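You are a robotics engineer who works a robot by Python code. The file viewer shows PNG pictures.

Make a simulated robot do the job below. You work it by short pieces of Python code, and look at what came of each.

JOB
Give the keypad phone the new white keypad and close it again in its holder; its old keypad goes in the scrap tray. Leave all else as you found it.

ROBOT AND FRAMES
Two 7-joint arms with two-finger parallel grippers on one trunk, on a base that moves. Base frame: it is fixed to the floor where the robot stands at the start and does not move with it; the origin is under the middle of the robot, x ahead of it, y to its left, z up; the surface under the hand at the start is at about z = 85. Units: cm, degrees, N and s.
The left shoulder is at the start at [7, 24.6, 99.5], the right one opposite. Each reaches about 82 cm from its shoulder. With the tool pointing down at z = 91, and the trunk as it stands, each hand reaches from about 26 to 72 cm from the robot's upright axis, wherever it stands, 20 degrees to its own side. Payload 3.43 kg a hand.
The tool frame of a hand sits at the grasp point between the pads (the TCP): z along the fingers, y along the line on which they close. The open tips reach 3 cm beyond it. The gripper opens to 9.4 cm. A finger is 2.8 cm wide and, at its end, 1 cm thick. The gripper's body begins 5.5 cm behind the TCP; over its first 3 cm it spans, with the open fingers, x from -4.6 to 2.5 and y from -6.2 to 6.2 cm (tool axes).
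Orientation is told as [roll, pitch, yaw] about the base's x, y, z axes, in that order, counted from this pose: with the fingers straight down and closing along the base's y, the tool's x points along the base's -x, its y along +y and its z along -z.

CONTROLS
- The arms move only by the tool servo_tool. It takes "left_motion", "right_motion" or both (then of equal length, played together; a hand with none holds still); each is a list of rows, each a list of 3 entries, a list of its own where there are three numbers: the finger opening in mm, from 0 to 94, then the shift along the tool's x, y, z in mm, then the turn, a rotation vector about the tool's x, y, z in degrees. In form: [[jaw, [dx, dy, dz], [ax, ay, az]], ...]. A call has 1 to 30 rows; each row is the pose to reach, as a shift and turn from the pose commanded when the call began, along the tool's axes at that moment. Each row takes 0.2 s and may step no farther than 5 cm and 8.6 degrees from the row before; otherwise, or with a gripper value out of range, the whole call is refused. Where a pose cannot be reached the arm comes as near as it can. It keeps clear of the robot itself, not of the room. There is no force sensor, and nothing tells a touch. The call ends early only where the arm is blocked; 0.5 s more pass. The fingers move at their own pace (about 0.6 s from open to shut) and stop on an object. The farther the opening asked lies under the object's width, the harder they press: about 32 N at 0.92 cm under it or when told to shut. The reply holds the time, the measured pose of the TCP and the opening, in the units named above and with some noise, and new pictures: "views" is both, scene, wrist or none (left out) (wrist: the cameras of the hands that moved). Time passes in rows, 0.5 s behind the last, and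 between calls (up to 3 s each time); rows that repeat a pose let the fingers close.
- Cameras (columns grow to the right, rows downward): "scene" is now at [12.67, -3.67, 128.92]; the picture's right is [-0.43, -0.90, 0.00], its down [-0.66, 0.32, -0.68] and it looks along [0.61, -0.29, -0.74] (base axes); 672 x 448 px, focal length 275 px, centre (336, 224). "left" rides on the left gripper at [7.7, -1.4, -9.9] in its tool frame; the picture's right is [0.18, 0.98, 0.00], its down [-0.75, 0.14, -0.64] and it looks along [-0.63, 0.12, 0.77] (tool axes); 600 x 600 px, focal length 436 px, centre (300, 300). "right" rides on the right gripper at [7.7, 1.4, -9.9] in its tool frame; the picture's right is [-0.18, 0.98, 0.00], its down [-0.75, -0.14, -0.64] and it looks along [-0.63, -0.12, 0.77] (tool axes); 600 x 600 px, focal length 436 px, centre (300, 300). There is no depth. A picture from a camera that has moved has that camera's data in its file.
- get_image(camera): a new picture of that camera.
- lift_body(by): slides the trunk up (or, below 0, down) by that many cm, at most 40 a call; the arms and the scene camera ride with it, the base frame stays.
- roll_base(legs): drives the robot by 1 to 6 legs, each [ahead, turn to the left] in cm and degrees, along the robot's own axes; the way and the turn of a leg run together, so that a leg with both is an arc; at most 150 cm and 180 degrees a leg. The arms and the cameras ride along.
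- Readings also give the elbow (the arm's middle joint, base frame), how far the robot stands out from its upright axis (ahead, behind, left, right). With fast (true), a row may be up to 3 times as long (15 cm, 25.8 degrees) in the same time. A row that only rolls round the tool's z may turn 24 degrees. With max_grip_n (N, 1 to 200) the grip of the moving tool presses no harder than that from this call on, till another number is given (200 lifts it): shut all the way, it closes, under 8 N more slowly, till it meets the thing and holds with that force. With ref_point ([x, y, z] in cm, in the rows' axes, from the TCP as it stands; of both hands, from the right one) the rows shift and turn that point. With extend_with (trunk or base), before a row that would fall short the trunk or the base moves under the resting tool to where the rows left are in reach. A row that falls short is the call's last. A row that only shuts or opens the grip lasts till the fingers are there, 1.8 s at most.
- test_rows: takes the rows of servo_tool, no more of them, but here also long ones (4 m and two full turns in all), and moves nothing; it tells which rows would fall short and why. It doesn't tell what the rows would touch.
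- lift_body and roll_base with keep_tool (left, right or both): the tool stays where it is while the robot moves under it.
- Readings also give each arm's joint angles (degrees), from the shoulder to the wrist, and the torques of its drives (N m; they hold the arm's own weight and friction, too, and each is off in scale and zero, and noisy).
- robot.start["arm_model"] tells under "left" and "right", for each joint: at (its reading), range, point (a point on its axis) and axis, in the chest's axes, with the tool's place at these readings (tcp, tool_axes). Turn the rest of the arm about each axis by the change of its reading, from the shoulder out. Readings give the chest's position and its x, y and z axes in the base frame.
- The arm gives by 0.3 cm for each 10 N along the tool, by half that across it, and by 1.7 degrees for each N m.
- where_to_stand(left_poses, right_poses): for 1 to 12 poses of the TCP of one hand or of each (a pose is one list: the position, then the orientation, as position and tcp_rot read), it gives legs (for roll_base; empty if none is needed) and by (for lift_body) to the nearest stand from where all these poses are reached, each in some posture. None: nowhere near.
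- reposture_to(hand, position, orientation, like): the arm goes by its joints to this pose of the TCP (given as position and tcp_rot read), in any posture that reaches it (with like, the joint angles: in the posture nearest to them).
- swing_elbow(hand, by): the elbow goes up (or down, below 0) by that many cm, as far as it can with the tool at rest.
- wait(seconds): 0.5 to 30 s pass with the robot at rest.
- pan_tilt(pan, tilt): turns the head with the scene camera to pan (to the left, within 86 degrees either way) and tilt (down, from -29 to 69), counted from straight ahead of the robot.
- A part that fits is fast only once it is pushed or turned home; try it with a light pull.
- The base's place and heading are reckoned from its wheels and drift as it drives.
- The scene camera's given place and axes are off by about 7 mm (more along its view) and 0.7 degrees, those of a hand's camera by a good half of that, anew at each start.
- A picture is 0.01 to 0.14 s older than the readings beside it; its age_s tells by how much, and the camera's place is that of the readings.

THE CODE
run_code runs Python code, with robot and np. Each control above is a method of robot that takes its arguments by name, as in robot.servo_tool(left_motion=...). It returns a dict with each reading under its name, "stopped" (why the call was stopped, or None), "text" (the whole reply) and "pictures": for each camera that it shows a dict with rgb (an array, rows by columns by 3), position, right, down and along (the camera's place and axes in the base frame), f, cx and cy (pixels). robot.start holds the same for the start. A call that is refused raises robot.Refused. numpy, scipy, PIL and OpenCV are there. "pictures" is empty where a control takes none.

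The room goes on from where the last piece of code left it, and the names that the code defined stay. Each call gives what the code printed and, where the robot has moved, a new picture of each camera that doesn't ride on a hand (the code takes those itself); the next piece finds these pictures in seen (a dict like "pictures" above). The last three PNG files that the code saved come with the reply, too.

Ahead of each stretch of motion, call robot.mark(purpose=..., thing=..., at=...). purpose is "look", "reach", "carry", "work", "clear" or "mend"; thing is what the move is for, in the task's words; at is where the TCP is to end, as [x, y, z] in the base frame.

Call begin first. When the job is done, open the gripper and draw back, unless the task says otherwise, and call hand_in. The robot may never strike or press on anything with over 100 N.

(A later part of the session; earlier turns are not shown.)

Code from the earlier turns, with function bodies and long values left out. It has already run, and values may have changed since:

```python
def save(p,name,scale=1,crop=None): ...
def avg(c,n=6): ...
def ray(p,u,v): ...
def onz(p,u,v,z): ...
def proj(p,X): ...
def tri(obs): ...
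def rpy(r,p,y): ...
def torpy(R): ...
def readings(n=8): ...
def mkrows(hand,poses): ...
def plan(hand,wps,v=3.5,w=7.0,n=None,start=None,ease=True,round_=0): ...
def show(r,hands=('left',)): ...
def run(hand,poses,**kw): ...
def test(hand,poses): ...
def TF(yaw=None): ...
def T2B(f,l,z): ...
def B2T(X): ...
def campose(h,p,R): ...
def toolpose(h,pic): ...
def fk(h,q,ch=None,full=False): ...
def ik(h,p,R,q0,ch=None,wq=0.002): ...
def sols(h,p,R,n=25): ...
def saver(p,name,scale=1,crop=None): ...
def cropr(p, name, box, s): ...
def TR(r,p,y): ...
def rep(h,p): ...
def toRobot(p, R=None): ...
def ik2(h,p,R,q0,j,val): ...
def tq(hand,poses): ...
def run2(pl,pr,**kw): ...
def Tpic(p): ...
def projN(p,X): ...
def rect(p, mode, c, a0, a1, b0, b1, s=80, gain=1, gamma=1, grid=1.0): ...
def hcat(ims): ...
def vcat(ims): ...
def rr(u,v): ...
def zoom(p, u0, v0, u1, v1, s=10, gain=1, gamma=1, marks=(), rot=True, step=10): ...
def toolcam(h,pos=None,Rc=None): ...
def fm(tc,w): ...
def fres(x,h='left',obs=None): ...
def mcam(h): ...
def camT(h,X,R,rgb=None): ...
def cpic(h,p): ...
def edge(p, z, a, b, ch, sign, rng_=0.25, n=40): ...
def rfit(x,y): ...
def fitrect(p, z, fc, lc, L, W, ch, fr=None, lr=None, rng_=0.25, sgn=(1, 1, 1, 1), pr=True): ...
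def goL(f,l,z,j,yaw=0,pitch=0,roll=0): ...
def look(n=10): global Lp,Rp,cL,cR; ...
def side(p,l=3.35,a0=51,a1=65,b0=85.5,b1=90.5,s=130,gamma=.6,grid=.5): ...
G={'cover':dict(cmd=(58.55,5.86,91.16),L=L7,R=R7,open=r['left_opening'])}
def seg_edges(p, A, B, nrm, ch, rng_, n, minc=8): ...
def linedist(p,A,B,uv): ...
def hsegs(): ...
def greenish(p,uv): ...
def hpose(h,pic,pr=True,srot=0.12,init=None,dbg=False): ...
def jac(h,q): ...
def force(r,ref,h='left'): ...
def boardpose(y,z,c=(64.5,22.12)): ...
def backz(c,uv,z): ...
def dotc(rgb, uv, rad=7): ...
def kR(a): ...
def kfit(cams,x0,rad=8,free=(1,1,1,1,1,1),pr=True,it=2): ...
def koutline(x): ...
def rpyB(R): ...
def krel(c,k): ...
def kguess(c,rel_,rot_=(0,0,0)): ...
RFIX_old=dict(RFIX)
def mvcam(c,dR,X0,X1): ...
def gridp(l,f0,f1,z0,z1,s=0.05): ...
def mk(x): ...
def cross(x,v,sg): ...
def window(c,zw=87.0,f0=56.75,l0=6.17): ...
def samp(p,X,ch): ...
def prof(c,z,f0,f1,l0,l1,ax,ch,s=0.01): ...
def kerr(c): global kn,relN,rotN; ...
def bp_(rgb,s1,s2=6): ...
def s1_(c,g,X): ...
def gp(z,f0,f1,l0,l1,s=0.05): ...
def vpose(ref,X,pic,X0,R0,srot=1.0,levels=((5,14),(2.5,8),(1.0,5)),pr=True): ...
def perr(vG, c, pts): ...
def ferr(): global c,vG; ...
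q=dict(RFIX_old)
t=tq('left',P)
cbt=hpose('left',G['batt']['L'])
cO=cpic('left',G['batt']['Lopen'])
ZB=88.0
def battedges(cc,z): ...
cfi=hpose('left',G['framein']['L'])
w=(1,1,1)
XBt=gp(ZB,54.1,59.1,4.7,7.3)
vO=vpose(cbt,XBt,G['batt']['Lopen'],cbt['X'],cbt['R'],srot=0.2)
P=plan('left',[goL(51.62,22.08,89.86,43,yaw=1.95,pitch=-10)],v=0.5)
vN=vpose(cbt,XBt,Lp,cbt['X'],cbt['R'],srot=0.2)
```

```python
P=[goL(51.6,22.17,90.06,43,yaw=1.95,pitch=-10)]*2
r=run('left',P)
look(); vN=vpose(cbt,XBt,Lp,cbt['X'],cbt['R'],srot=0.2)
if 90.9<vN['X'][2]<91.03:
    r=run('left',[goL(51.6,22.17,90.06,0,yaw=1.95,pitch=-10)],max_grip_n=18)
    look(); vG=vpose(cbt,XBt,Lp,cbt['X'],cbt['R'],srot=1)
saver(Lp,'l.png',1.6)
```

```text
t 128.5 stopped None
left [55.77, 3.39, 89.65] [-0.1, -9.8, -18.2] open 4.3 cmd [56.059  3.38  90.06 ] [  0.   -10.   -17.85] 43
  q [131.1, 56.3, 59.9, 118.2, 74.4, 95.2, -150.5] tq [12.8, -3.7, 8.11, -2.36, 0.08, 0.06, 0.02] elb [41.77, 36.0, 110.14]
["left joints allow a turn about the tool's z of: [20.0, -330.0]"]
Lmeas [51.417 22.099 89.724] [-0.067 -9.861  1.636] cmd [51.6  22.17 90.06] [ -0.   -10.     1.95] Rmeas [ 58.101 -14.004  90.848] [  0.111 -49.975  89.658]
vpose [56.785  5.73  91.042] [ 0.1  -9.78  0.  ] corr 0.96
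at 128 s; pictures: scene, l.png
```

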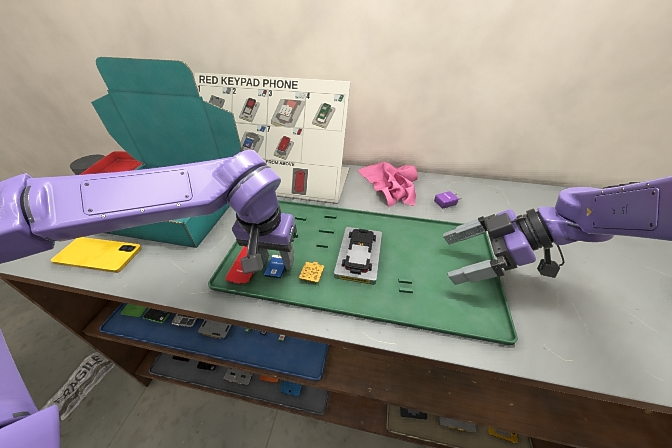

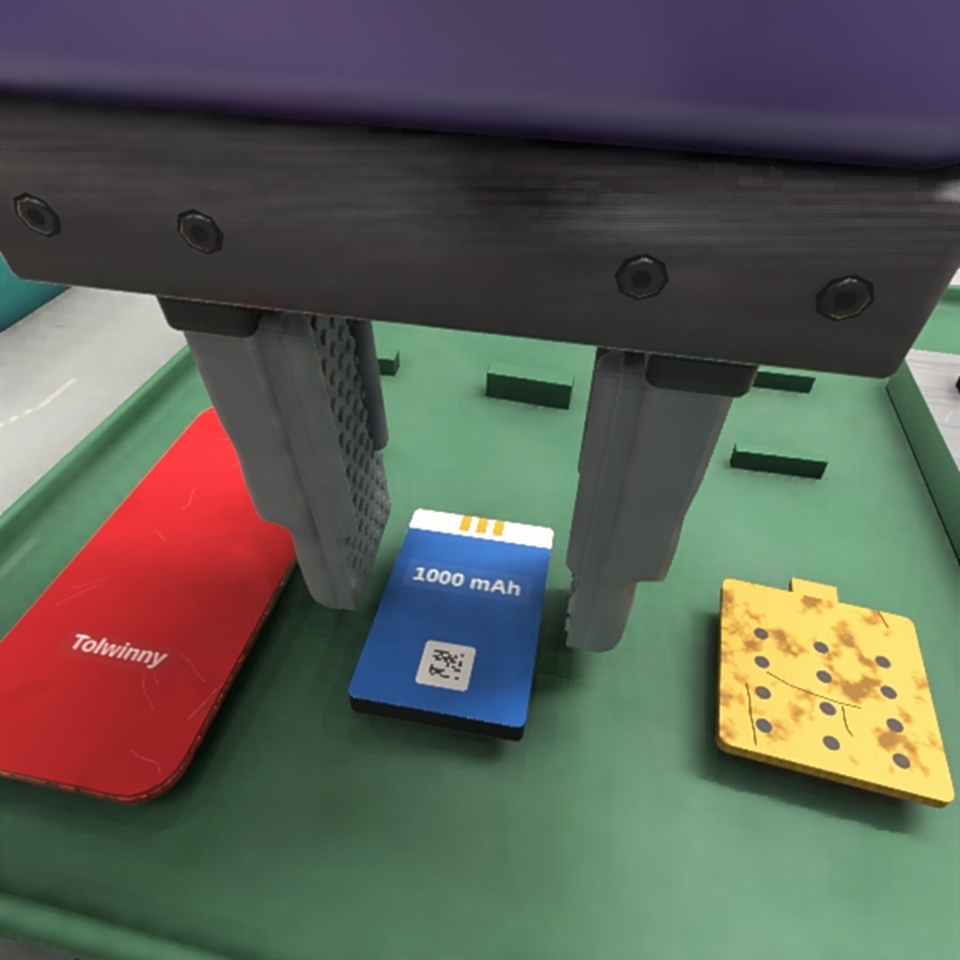

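```python
r=run('left',[goL(51.61,22.18,89.99,43,yaw=1.95,pitch=-10),goL(51.61,22.18,89.99,0,yaw=1.95,pitch=-10)],max_grip_n=18)
look(); vG=vpose(cbt,XBt,Lp,cbt['X'],cbt['R'],srot=1)
saver(Lp,'l.png',1.6)
```

```text
t 129.4 stopped None
left [55.84, 3.29, 89.66] [-0.1, -9.8, -18.2] open 3.33 cmd [56.072  3.386 89.99 ] [  0.   -10.   -17.85] 0
  q [131.0, 56.2, 59.9, 118.2, 74.4, 95.1, -150.5] tq [12.22, -3.63, 7.69, -2.07, -0.01, -0.07, 0.09] elb [41.77, 36.0, 110.14]
["left joints allow a turn about the tool's z of: [20.0, -330.0]"]
Lmeas [51.455 22.164 89.734] [-0.061 -9.92   1.637] cmd [51.61 22.18 89.99] [ -0.   -10.     1.95] Rmeas [ 58.091 -14.007  90.848] [  0.101 -49.973  89.666]
vpose [56.803  5.803 90.979] [ 0.14 -9.8   0.01] corr 0.97
at 129 s; pictures: scene, l.png
```

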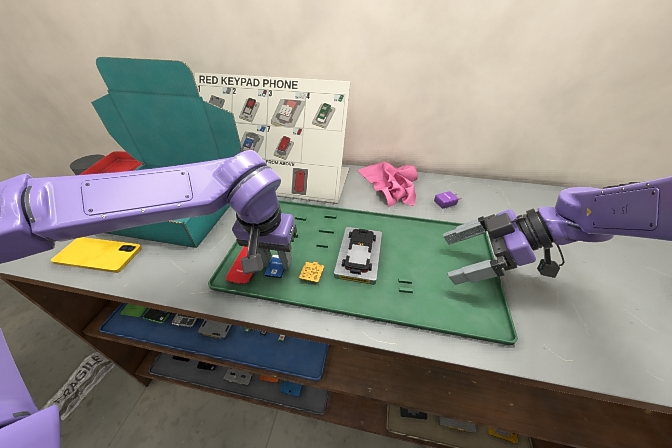

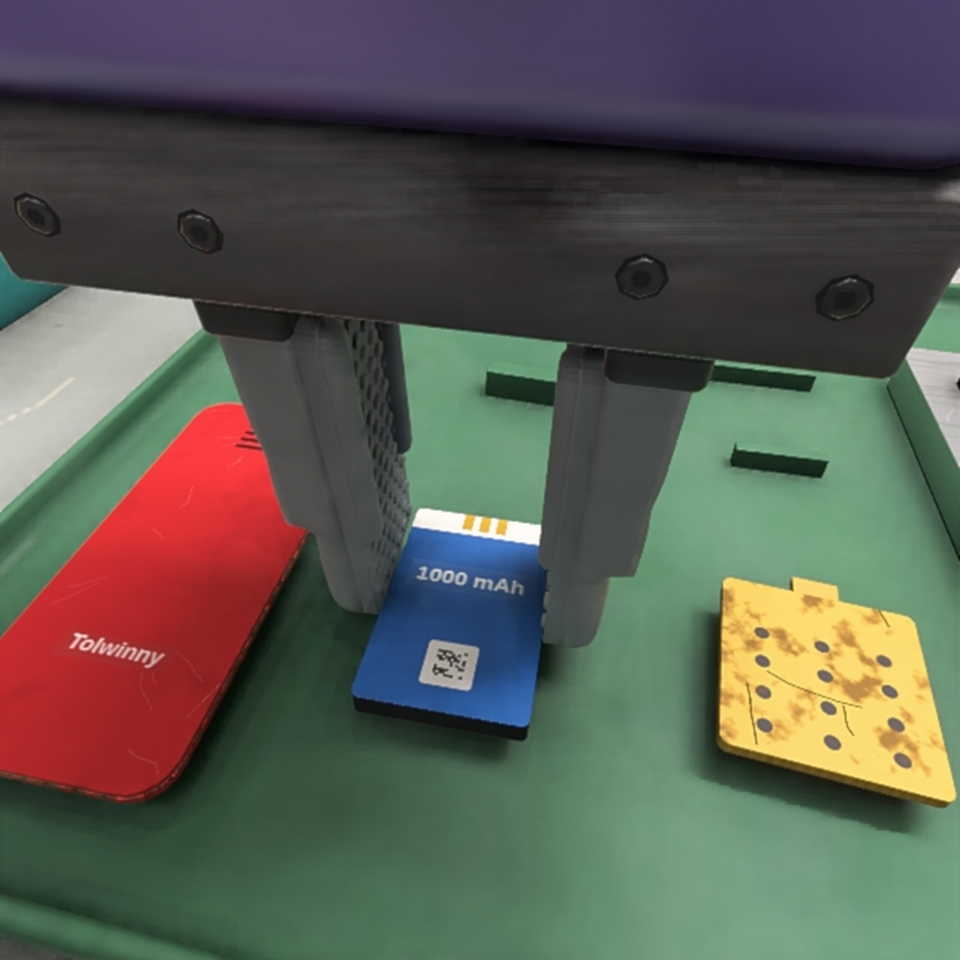

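```python
robot.mark(purpose='carry',thing='battery into the phone',at=list(T2B(56.98,6.12,91.3)))
P=plan('left',[goL(51.65,22.1,91.2,0,yaw=1.95,pitch=-10)],v=0.6,n=2)
P+=plan('left',[goL(52.3,20.3,93.2,0,yaw=1.7,pitch=-10),goL(56.5,7.5,93.5,0,yaw=0,pitch=-10),goL(56.98,6.15,93.0,0,yaw=-0.05,pitch=-10),goL(56.98,6.15,91.98,0,yaw=-0.05,pitch=-10,roll=0.2)],v=2.8,round_=0.5,start=list(P[-1]))
t=tq('left',P); print(len(P),t)
if t.startswith('every'): r=run('left',P); REF_T=[r]
look(16); c=hpose('left',Lp); vG=vpose(cbt,XBt,Lp,vG['X'],vG['R'],srot=1)
TP=[(53.9,5.81,ZB),(59.17,5.81,ZB)]
perr(vG,c,TP)
saver(Lp,'l.png',3,(150,50,480,380))
side(Rp,4.05,52,62,86.3,89.5,140).save('r.png')
```

```text
11 every row is in reach
t 132.1 stopped None
left [55.62, -13.49, 91.5] [0.0, -9.9, -20.1] open 3.33 cmd [ 55.695 -13.515  91.98 ] [  0.2  -10.   -19.85] 0.0
  q [122.2, 24.3, 68.9, 93.8, 82.1, 93.0, -144.1] tq [15.62, 1.65, 7.83, -2.81, -0.1, -0.12, 0.12] elb [45.54, 20.22, 113.11]
["left joints allow a turn about the tool's z of: [20.0, -320.0]"]
Lmeas [56.996  6.366 91.725] [-0.039 -9.984 -0.295] cmd [56.98  6.15 91.98] [  0.2  -10.    -0.05] Rmeas [ 58.099 -14.004  90.844] [  0.103 -49.958  89.667]
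hpose [56.956  5.95  91.432] [ 0.015 -9.755  0.127] d [-0.04  -0.416 -0.293  0.053  0.229  0.182] n [25, 42, 30, 8] rms [0.1  0.1  0.76 0.13]
vpose [56.792  5.801 90.996] [ 0.13 -9.76  0.03] corr 1.00
to go [[-0.163, -0.139, -0.436], [-0.163, -0.147, -0.436]]
at 132 s; pictures: scene, l.png, r.png
```

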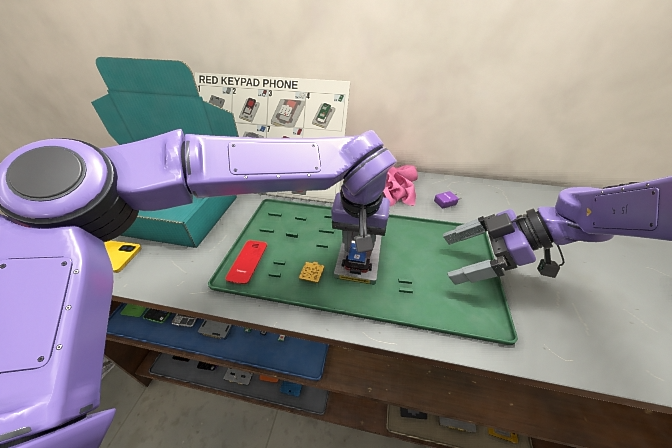

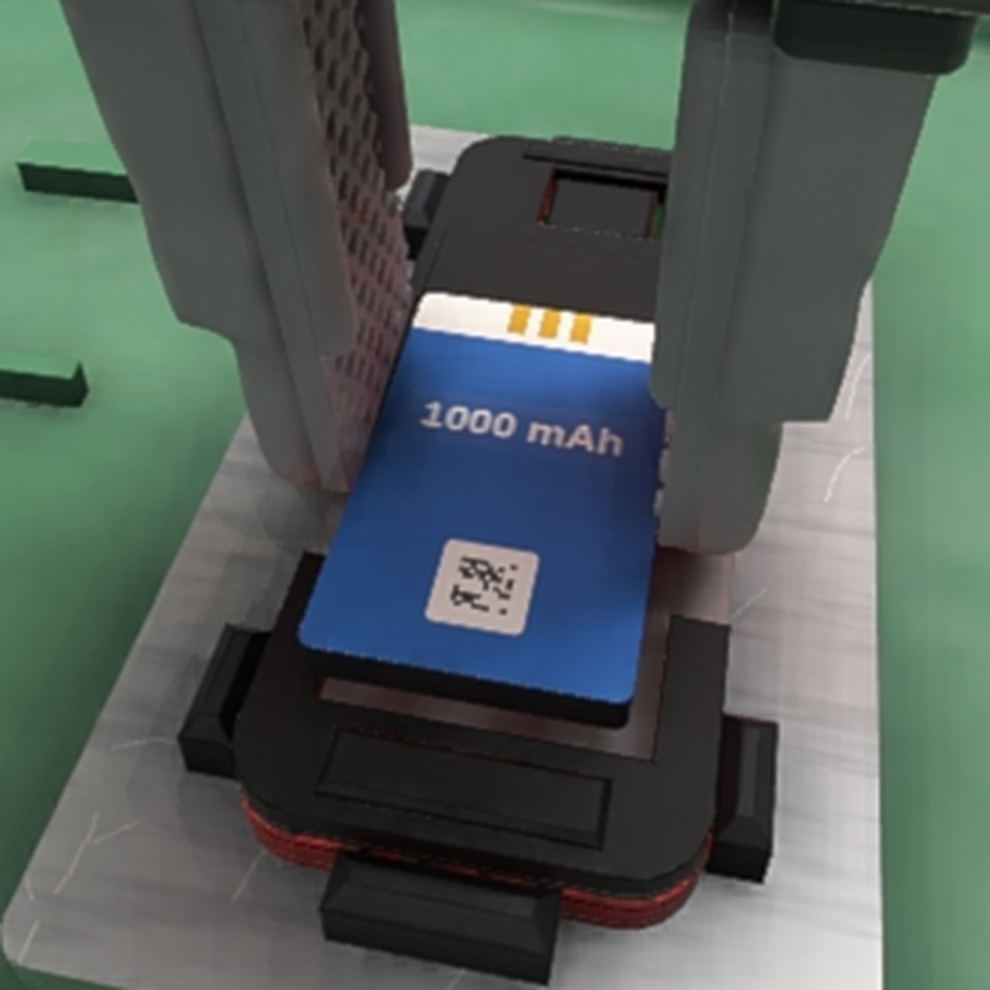

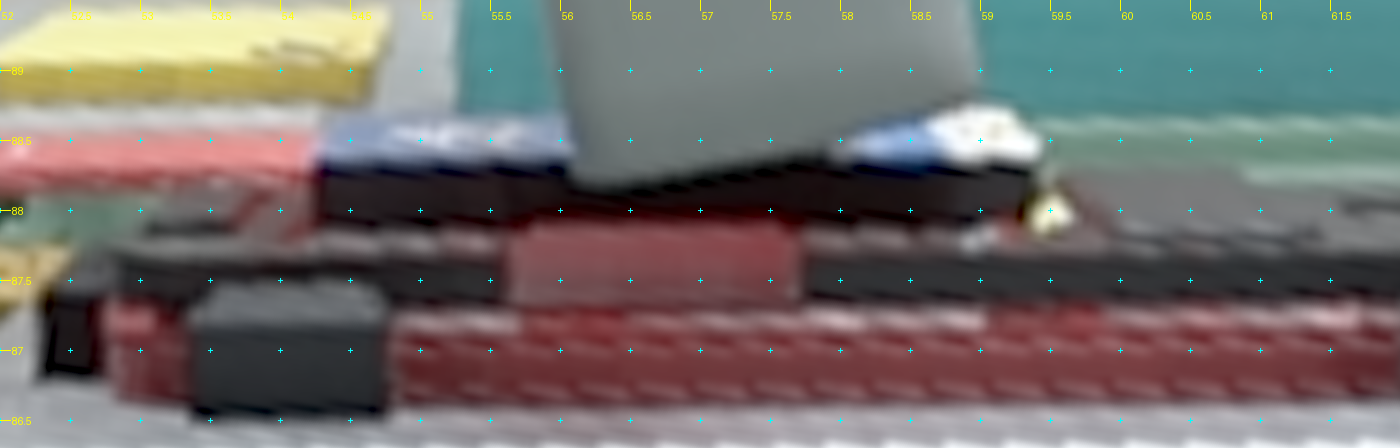

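```python
ZB=87.88
XBt=gp(ZB,54.2,59.2,4.7,7.3)
TP=[(53.96,5.833,ZB),(59.3,5.833,ZB)]
def berr(fresh=True):
    global c,vG
    if fresh: look(16)
    c=hpose('left',Lp); vG=vpose(cbt,XBt,Lp,vG['X'],vG['R'],srot=1)
    e=perr(vG,c,TP)
    w=(1,0,0)
    br=cross(*prof(c,87.7,54.3,55.3,3.85,4.15,'l',w),1); ro=cross(*prof(c,87.7,55.0,55.5,3.1,3.6,'l',w),-1)
    bn=cross(*prof(c,87.7,53.75,54.1,4.6,7.0,'f',w),1); nn=cross(*prof(c,87.7,55.4,55.9,3.5,3.9,'f',w),1)
    print('bay right %.3f outer right %.3f bay near %.3f notch near %.3f'%(br,ro,bn,nn))
    return e
berr(False)
w=(1,0,0)
print('ref: bay right %.3f outer right %.3f bay near %.3f notch near %.3f'%(cross(*prof(cfi,87.7,54.3,55.3,3.85,4.15,'l',w),1),cross(*prof(cfi,87.7,55.0,55.5,3.1,3.6,'l',w),-1),cross(*prof(cfi,87.7,53.75,54.1,4.6,7.0,'f',w),1),cross(*prof(cfi,87.7,55.4,55.9,3.5,3.9,'f',w),1)))
print('orig: bay right %.3f outer right %.3f bay near %.3f notch near %.3f'%(cross(*prof(cbt,87.7,54.3,55.3,3.85,4.15,'l',w),1),cross(*prof(cbt,87.7,55.0,55.5,3.1,3.6,'l',w),-1),cross(*prof(cbt,87.7,53.75,54.1,4.6,7.0,'f',w),1),cross(*prof(cbt,87.7,55.4,55.9,3.5,3.9,'f',w),1)))
hcat([rect(x,'top',87.7,3,8.5,52.3,57,100,gamma=.5,grid=.5) for x in (c,cfi,cbt)]).save('c.png')
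```

```text
hpose [56.956  5.95  91.432] [ 0.015 -9.755  0.127] d [-0.04  -0.416 -0.293  0.053  0.229  0.182] n [25, 42, 30, 8] rms [0.1  0.1  0.76 0.13]
vpose [56.791  5.803 90.996] [ 0.1  -9.77  0.03] corr 1.00
to go [[-0.163, -0.138, -0.437], [-0.163, -0.146, -0.435]]
bay right 4.006 outer right 3.347 bay near 53.959 notch near 55.652
ref: bay right 4.005 outer right 3.344 bay near 53.944 notch near 55.640
orig: bay right 4.120 outer right 3.403 bay near 54.067 notch near 55.632
at 132 s; pictures: c.png
```

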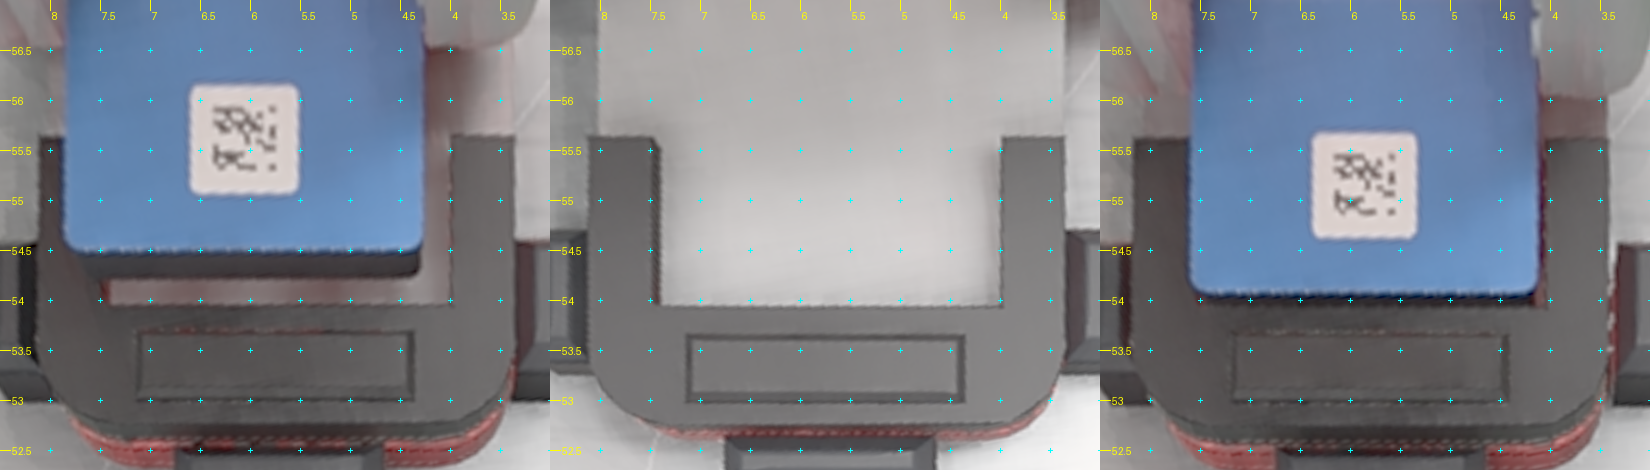

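```python
P=[goL(56.9,6.04,91.95,0,yaw=-0.1,pitch=-10,roll=0.2),goL(56.84,5.97,91.9,0,yaw=-0.1,pitch=-10,roll=0.2)]
r=run('left',P); REF_T.append(r)
e=berr(); print('corrected',(e+np.array([0.02,-0.075,0])).round(3).tolist())
saver(Lp,'l.png',3,(150,50,480,380))
side(Rp,4.05,52,62,86.3,89.5,140).save('r.png')
```

```text
t 133.1 stopped None
left [55.38, -13.57, 91.54] [0.0, -9.9, -20.1] open 3.33 cmd [ 55.502 -13.637  91.9  ] [  0.2 -10.  -19.9] 0
  q [122.3, 24.0, 69.0, 94.1, 82.1, 93.1, -143.6] tq [16.49, 1.62, 8.01, -2.8, 0.03, 0.07, 0.1] elb [45.55, 20.24, 113.31]
["left joints allow a turn about the tool's z of: [20.0, -320.0]"]
Lmeas [56.648  6.011 91.747] [-0.037 -9.94  -0.353] cmd [56.84  5.97 91.9 ] [  0.2 -10.   -0.1] Rmeas [ 58.091 -14.007  90.838] [  0.117 -49.978  89.653]
hpose [56.751  5.683 91.442] [ 0.18  -9.803  0.053] d [ 0.103 -0.328 -0.305  0.214  0.137  0.193] n [26, 35, 35, 7] rms [0.16 0.1  0.74 0.13]
vpose [56.788  5.801 90.999] [ 0.14 -9.79  0.03] corr 1.00
to go [[0.037, 0.118, -0.443], [0.037, 0.114, -0.444]]
bay right 4.012 outer right 3.341 bay near 53.941 notch near 55.650
corrected [[0.057, 0.043, -0.443], [0.057, 0.039, -0.444]]
at 133 s; pictures: scene, l.png, r.png
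```

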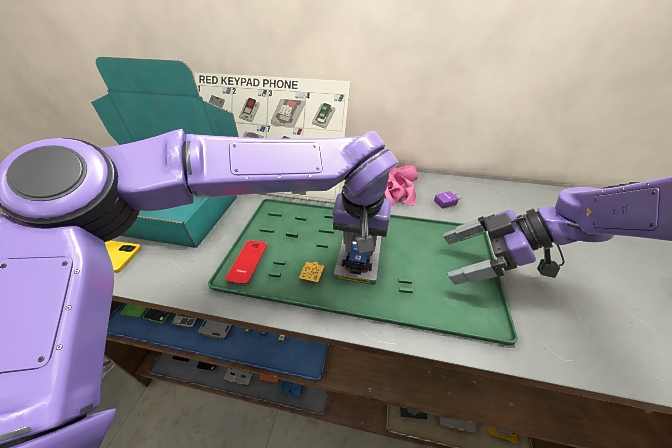

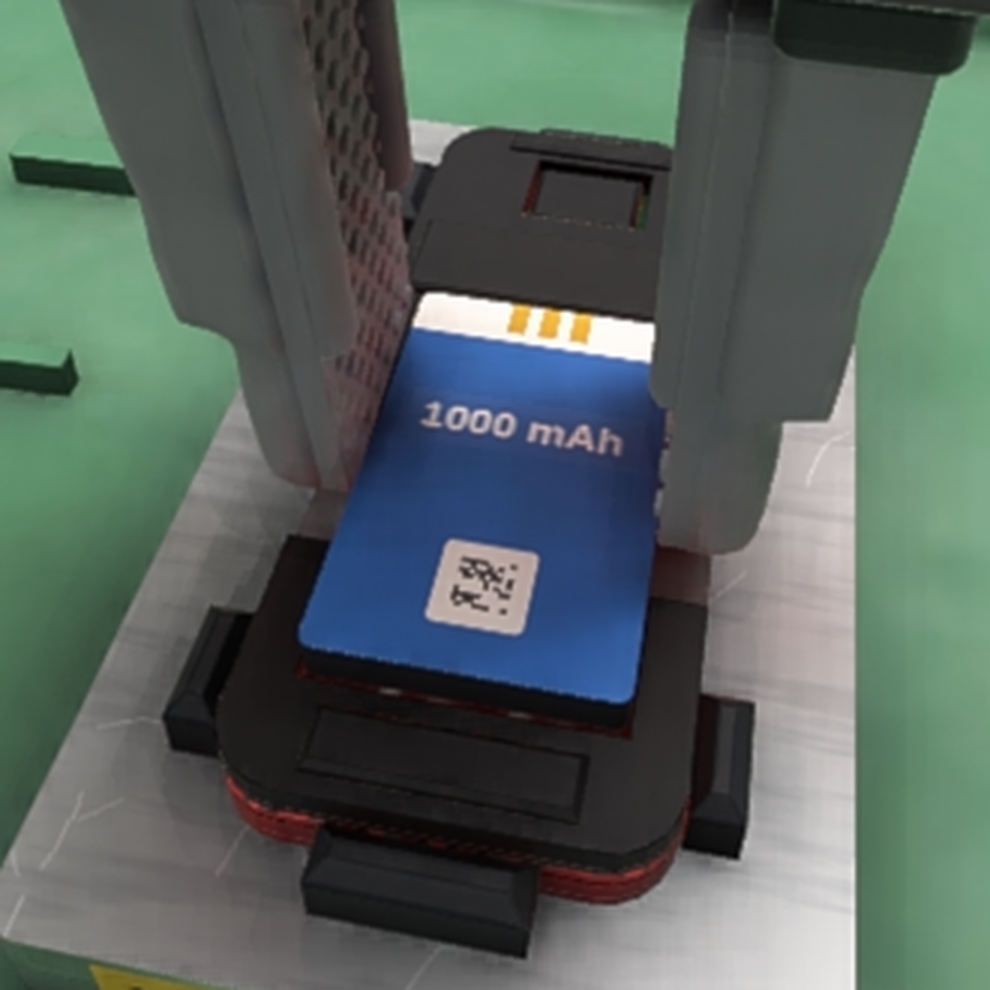

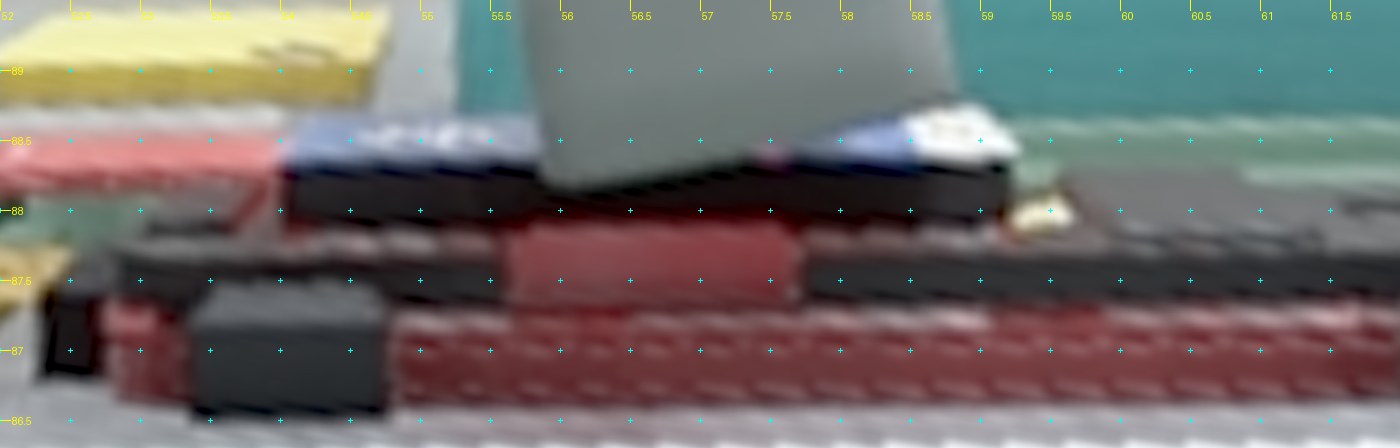

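```python
P=[goL(56.88,6.0,z,0,yaw=-0.1,pitch=-10,roll=0.2) for z in (91.83,91.7,91.56,91.42,91.36)]
r=run('left',P); force(r,REF_T)
e=berr(); print('corrected',(e+np.array([0.02,-0.075,0])).round(3).tolist())
saver(Lp,'l.png',3,(150,50,480,380))
side(Rp,4.05,52,62,86.3,89.5,140).save('r.png')
```

```text
t 134.2 stopped None
left [55.39, -13.74, 91.21] [0.0, -9.9, -20.1] open 3.33 cmd [ 55.55  -13.622  91.36 ] [  0.2 -10.  -19.9] 0
  q [121.8, 24.0, 68.9, 94.2, 81.9, 92.6, -143.2] tq [15.37, 1.15, 7.49, -2.9, -0.01, -0.05, 0.06] elb [45.51, 20.08, 113.25]
["left joints allow a turn about the tool's z of: [30.0, -320.0]"]
force by the arm (f,l,z) [ 1.9 -1.5 -2. ]
Lmeas [56.75   5.955 91.133] [-0.045 -9.852 -0.351] cmd [56.88  6.   91.36] [  0.2 -10.   -0.1] Rmeas [ 58.091 -14.007  90.848] [  0.111 -49.975  89.658]
hpose [56.768  5.646 91.015] [ 0.135 -9.768  0.054] d [ 0.018 -0.308 -0.117  0.177  0.084  0.186] n [26, 35, 32, 6] rms [0.15 0.13 0.89 0.14]
vpose [56.78   5.795 91.017] [ 0.18 -9.64  0.04] corr 1.00
to go [[0.005, 0.152, 0.007], [0.006, 0.151, -0.004]]
bay right 3.978 outer right 3.325 bay near 54.060 notch near 55.651
corrected [[0.025, 0.077, 0.007], [0.026, 0.076, -0.004]]
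at 134 s; pictures: scene, l.png, r.png
```

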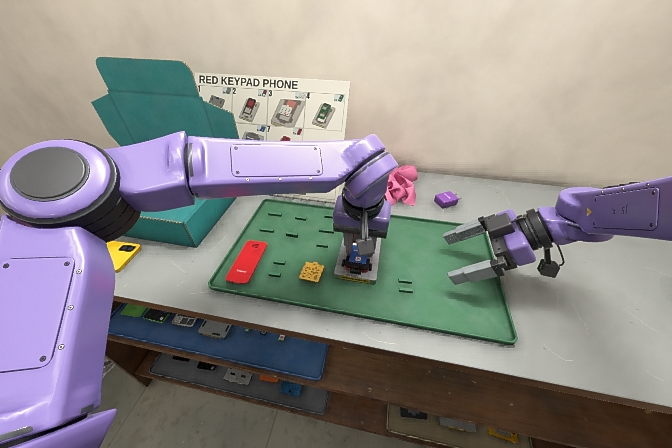

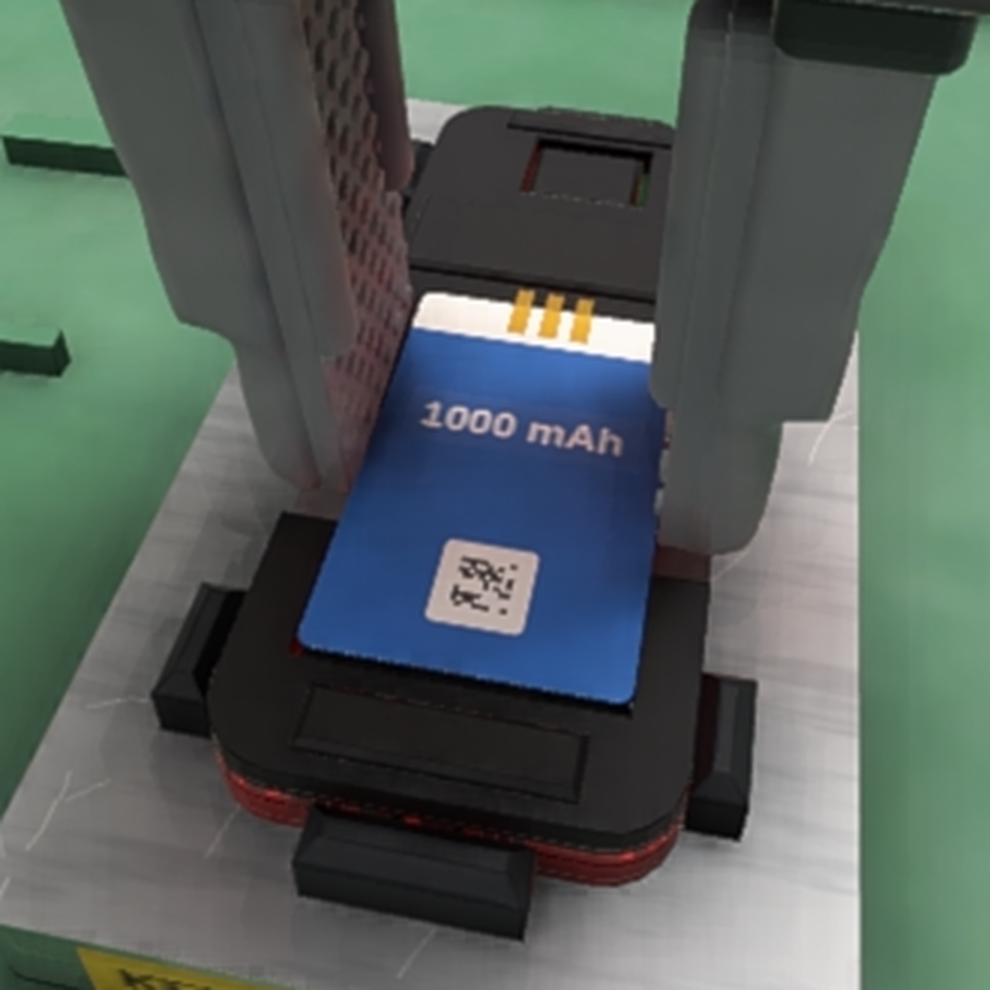

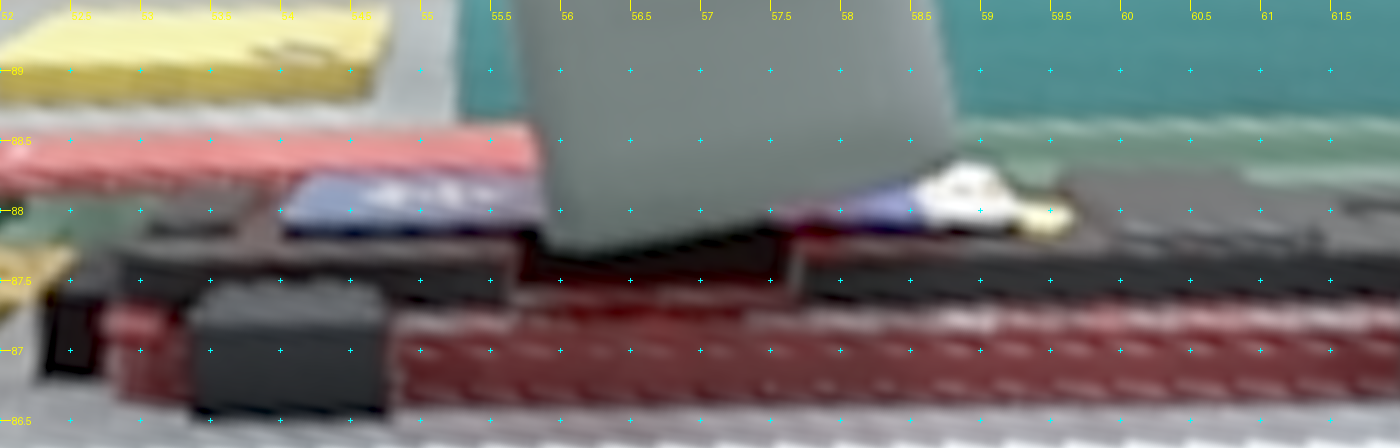

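```python
robot.mark(purpose='work',thing='battery: press home',at=list(T2B(56.9,6.05,90.85)))
P=[goL(56.9,6.05,z,0,yaw=-0.1,pitch=-10,roll=0.2) for z in (91.22,91.0,90.85)]
r=run('left',P); force(r,REF_T)
e=berr(); print('corrected',(e+np.array([0.02,-0.075,0])).round(3).tolist())
Rp1=Rp
robot.mark(purpose='clear',thing='battery',at=list(T2B(56.9,6.1,92.6)))
P=[goL(56.9,6.05,91.15,0,yaw=-0.1,pitch=-10,roll=0.2),goL(56.9,6.05,91.32,0,yaw=-0.1,pitch=-10,roll=0.2),goL(56.9,6.05,91.32,43,yaw=-0.1,pitch=-10,roll=0.2)]
P+=plan('left',[goL(56.85,6.15,92.7,50,yaw=0,pitch=-9)],v=0.8,n=3,start=list(P[-1]))
r=run('left',P)
e=berr(); print('corrected',(e+np.array([0.02,-0.075,0])).round(3).tolist())
G['battin']=dict(L=Lp,R=Rp)
saver(Lp,'l.png',3,(150,50,480,380))
q=dict(RFIX_old); q['rgb']=G['batt']['R']['rgb']
vcat([rect(q,'side',4.05,52,62,86.3,89.0,140,gamma=.6,grid=.5),side(Rp1,4.05,52,62,86.3,89.0,140),side(Rp,4.05,52,62,86.3,89.0,140)]).save('r.png')
```

```text
t 135.1 stopped None
left [55.47, -13.65, 91.04] [-0.1, -10.3, -20.1] open 3.33 cmd [ 55.585 -13.582  90.85 ] [  0.2 -10.  -19.9] 0
  q [121.7, 24.1, 68.9, 94.4, 81.7, 92.2, -142.9] tq [11.2, 0.28, 4.47, -0.6, 0.38, 0.33, 0.08] elb [45.85, 20.08, 113.35]
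["left joints allow a turn about the tool's z of: [30.0, -320.0]"]
force by the arm (f,l,z) [ -1.1  -0.2 -10.7]
Lmeas [56.781  5.995 91.173] [ -0.067 -10.162  -0.314] cmd [56.9   6.05 90.85] [  0.2 -10.   -0.1] Rmeas [ 58.115 -13.998  90.807] [ -0.013 -49.868  89.673]
hpose [56.758  5.641 90.948] [  0.163 -10.02    0.032] d [-0.023 -0.354 -0.226  0.226  0.142  0.136] n [26, 35, 33, 6] rms [0.18 0.13 0.92 0.22]
vpose [56.77   5.801 90.966] [ 0.07 -9.77  0.03] corr 1.00
to go [[-0.001, 0.157, 0.031], [-0.001, 0.155, 0.007]]
bay right 3.976 outer right 3.324 bay near 54.054 notch near 55.637
corrected [[0.019, 0.082, 0.031], [0.019, 0.08, 0.007]]
t 137.3 stopped None
left [55.46, -13.44, 92.42] [-0.3, -9.0, -20.0] open 5.0 cmd [ 55.572 -13.471  92.7  ] [  0.   -9.  -19.8] 50.0
  q [122.9, 24.1, 69.3, 92.9, 83.3, 94.6, -145.5] tq [16.21, 1.63, 7.6, -2.73, -0.05, -0.06, 0.11] elb [45.29, 20.24, 113.73]
["left joints allow a turn about the tool's z of: [20.0, -320.0]"]
Lmeas [56.783  6.195 92.481] [-0.302 -8.89  -0.31 ] cmd [56.85  6.15 92.7 ] [-0. -9. -0.] Rmeas [ 58.167 -14.002  90.798] [ -0.025 -49.967  89.753]
hpose [56.731  5.856 92.351] [-0.205 -8.803  0.165] d [-0.052 -0.339 -0.13   0.095  0.087  0.24 ] n [31, 27, 30, 12] rms [0.18 0.13 0.53 0.11]
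vpose [52.405  6.038 94.507] [ -1.56 -16.31  -1.52] corr -0.48
to go [[-3.451, -0.021, 2.305], [-3.402, -0.214, 2.999]]
bay right 3.977 outer right 3.328 bay near 54.042 notch near 55.637
corrected [[-3.431, -0.096, 2.305], [-3.382, -0.289, 2.999]]
at 137 s; pictures: scene, l.png, r.png
```

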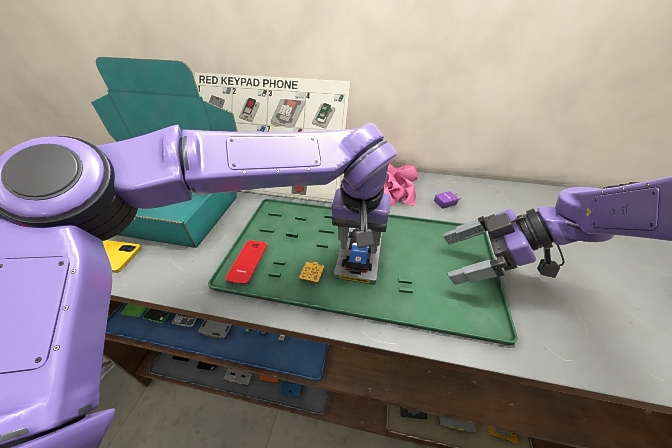

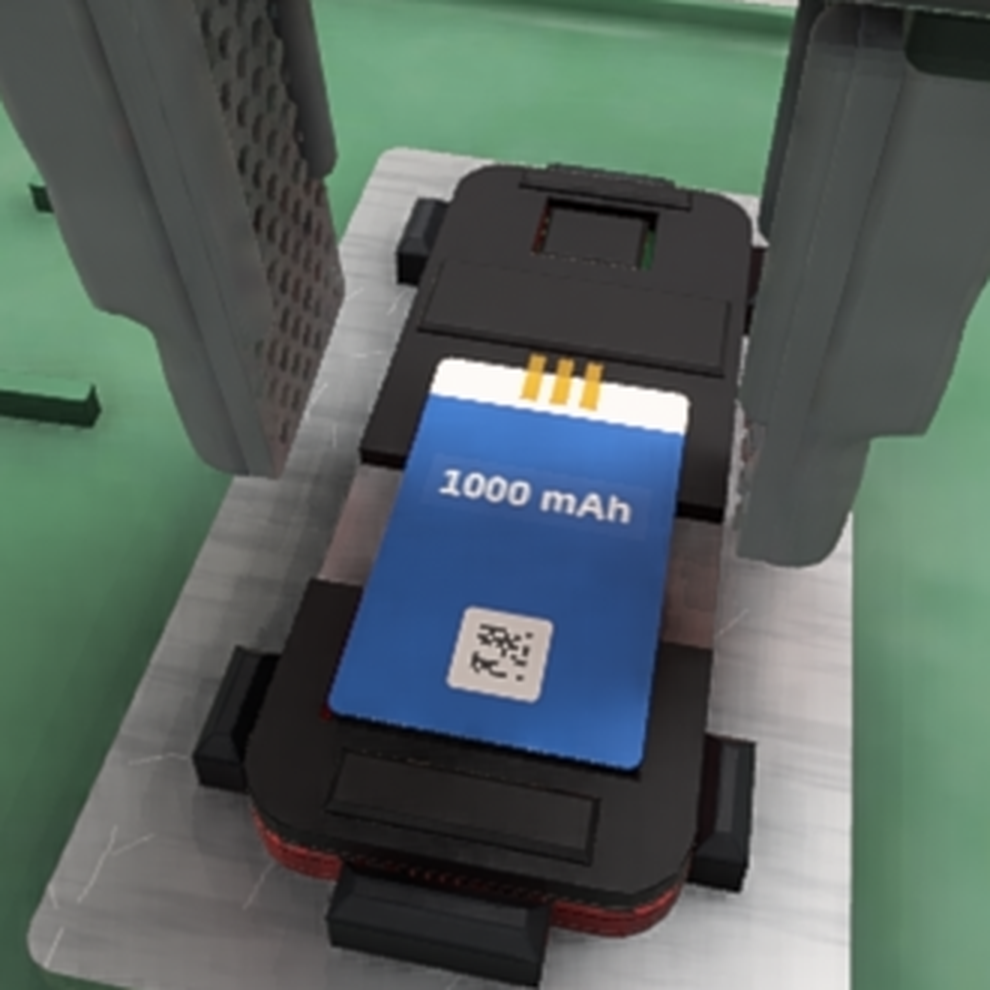

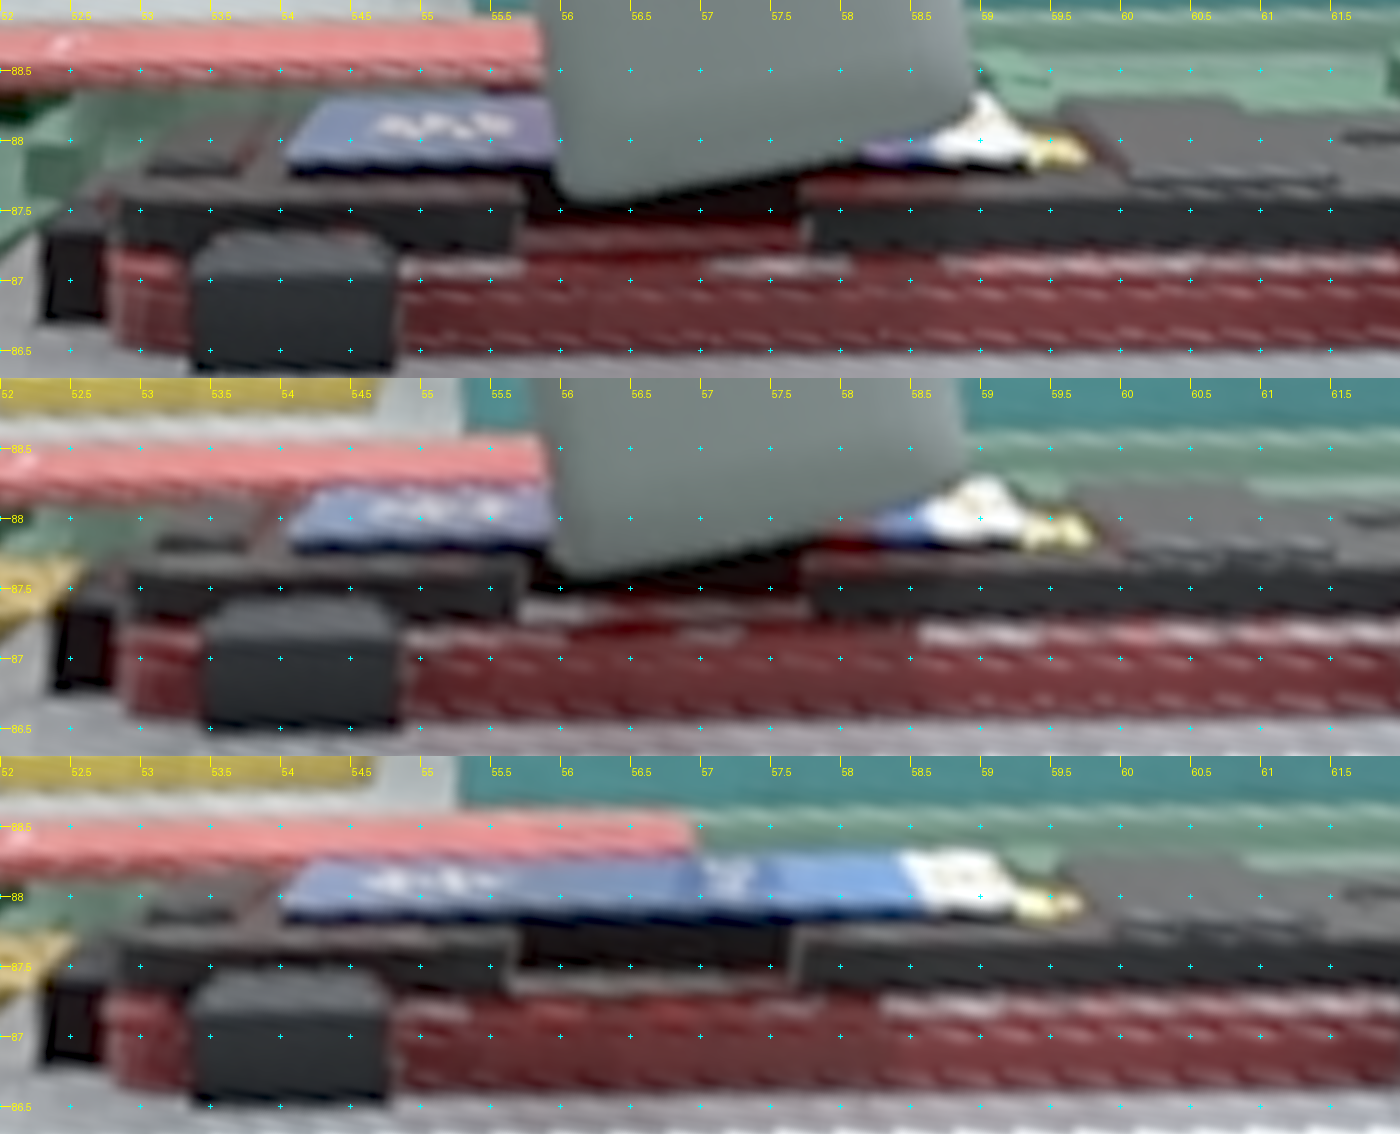

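```python
cbi=c
vG=vpose(cbt,XBt,Lp,c['X'],c['R'],srot=0.3); perr(vG,c,TP)
print(G['cover']['cmd'],G['cover']['rest'],G['cover']['open'])
robot.mark(purpose='reach',thing='back cover',at=list(T2B(51.75,28.6,89.44)))
P=plan('left',[goL(56,10,93.3,54,yaw=0.4,pitch=-7),goL(52.2,27,92.4,57,yaw=1.5,pitch=0),goL(51.75,28.7,91.8,57,yaw=1.5),goL(51.75,28.7,90.55,57,yaw=1.5)],v=3.3,w=4,round_=0.5)
t=tq('left',P); print(len(P),t)
if t.startswith('every'): r=run('left',P)
look()
saver(Lp,'l.png',1.6)
ccv=hpose('left',G['cover']['L'])
cO=cpic('left',G['cover']['Lopen']); print(cO['X'],torpy(cO['R']))
hcat([rect(ccv,'top',88.0,3,8.5,52.3,64.5,85,gamma=.8,grid=.5),rect(cL,'top',86.45,26,31.5,45.5,57.7,85,gamma=.8,grid=.5),rect(cO,'top',86.45,26,31.5,45.5,57.7,85,gamma=.8,grid=.5)]).save('c.png')
```

```text
vpose [56.752  6.002 92.375] [-0.17 -8.5   0.1 ] corr 0.99
to go [[-0.003, 0.152, 0.039], [-0.003, 0.146, 0.01]]
(58.55, 5.86, 91.16) (51.75, 28.6, 89.44, 1.5) 4.75
9 every row is in reach
t 139.7 stopped None
left [58.31, 9.36, 90.02] [-0.4, -0.1, -18.8] open 5.61 cmd [58.412  9.474 90.55 ] [  0.    0.  -18.3] 57.0
  q [134.9, 60.1, 53.3, 109.8, 78.0, 104.5, -169.3] tq [12.92, -4.4, 7.93, -1.8, 0.06, 0.19, 0.11] elb [40.31, 37.91, 109.95]
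["left joints allow a turn about the tool's z of: [0.0, -340.0]"]
Lmeas [51.711 28.694 90.162] [-0.327 -0.065  1.038] cmd [51.75 28.7  90.55] [0.  0.  1.5] Rmeas [ 58.169 -14.003  90.798] [ -0.03  -49.966  89.75 ]
hpose [58.429  5.779 90.819] [-0.076  0.008  0.028] d [ 0.019 -0.022 -0.235 -0.004 -0.024  0.119] n [24, 28, 11, 6] rms [0.12 0.12 0.1  0.17]
[51.598 28.656 89.091] [-0.161  0.039  1.477]
at 140 s; pictures: scene, l.png, c.png
```

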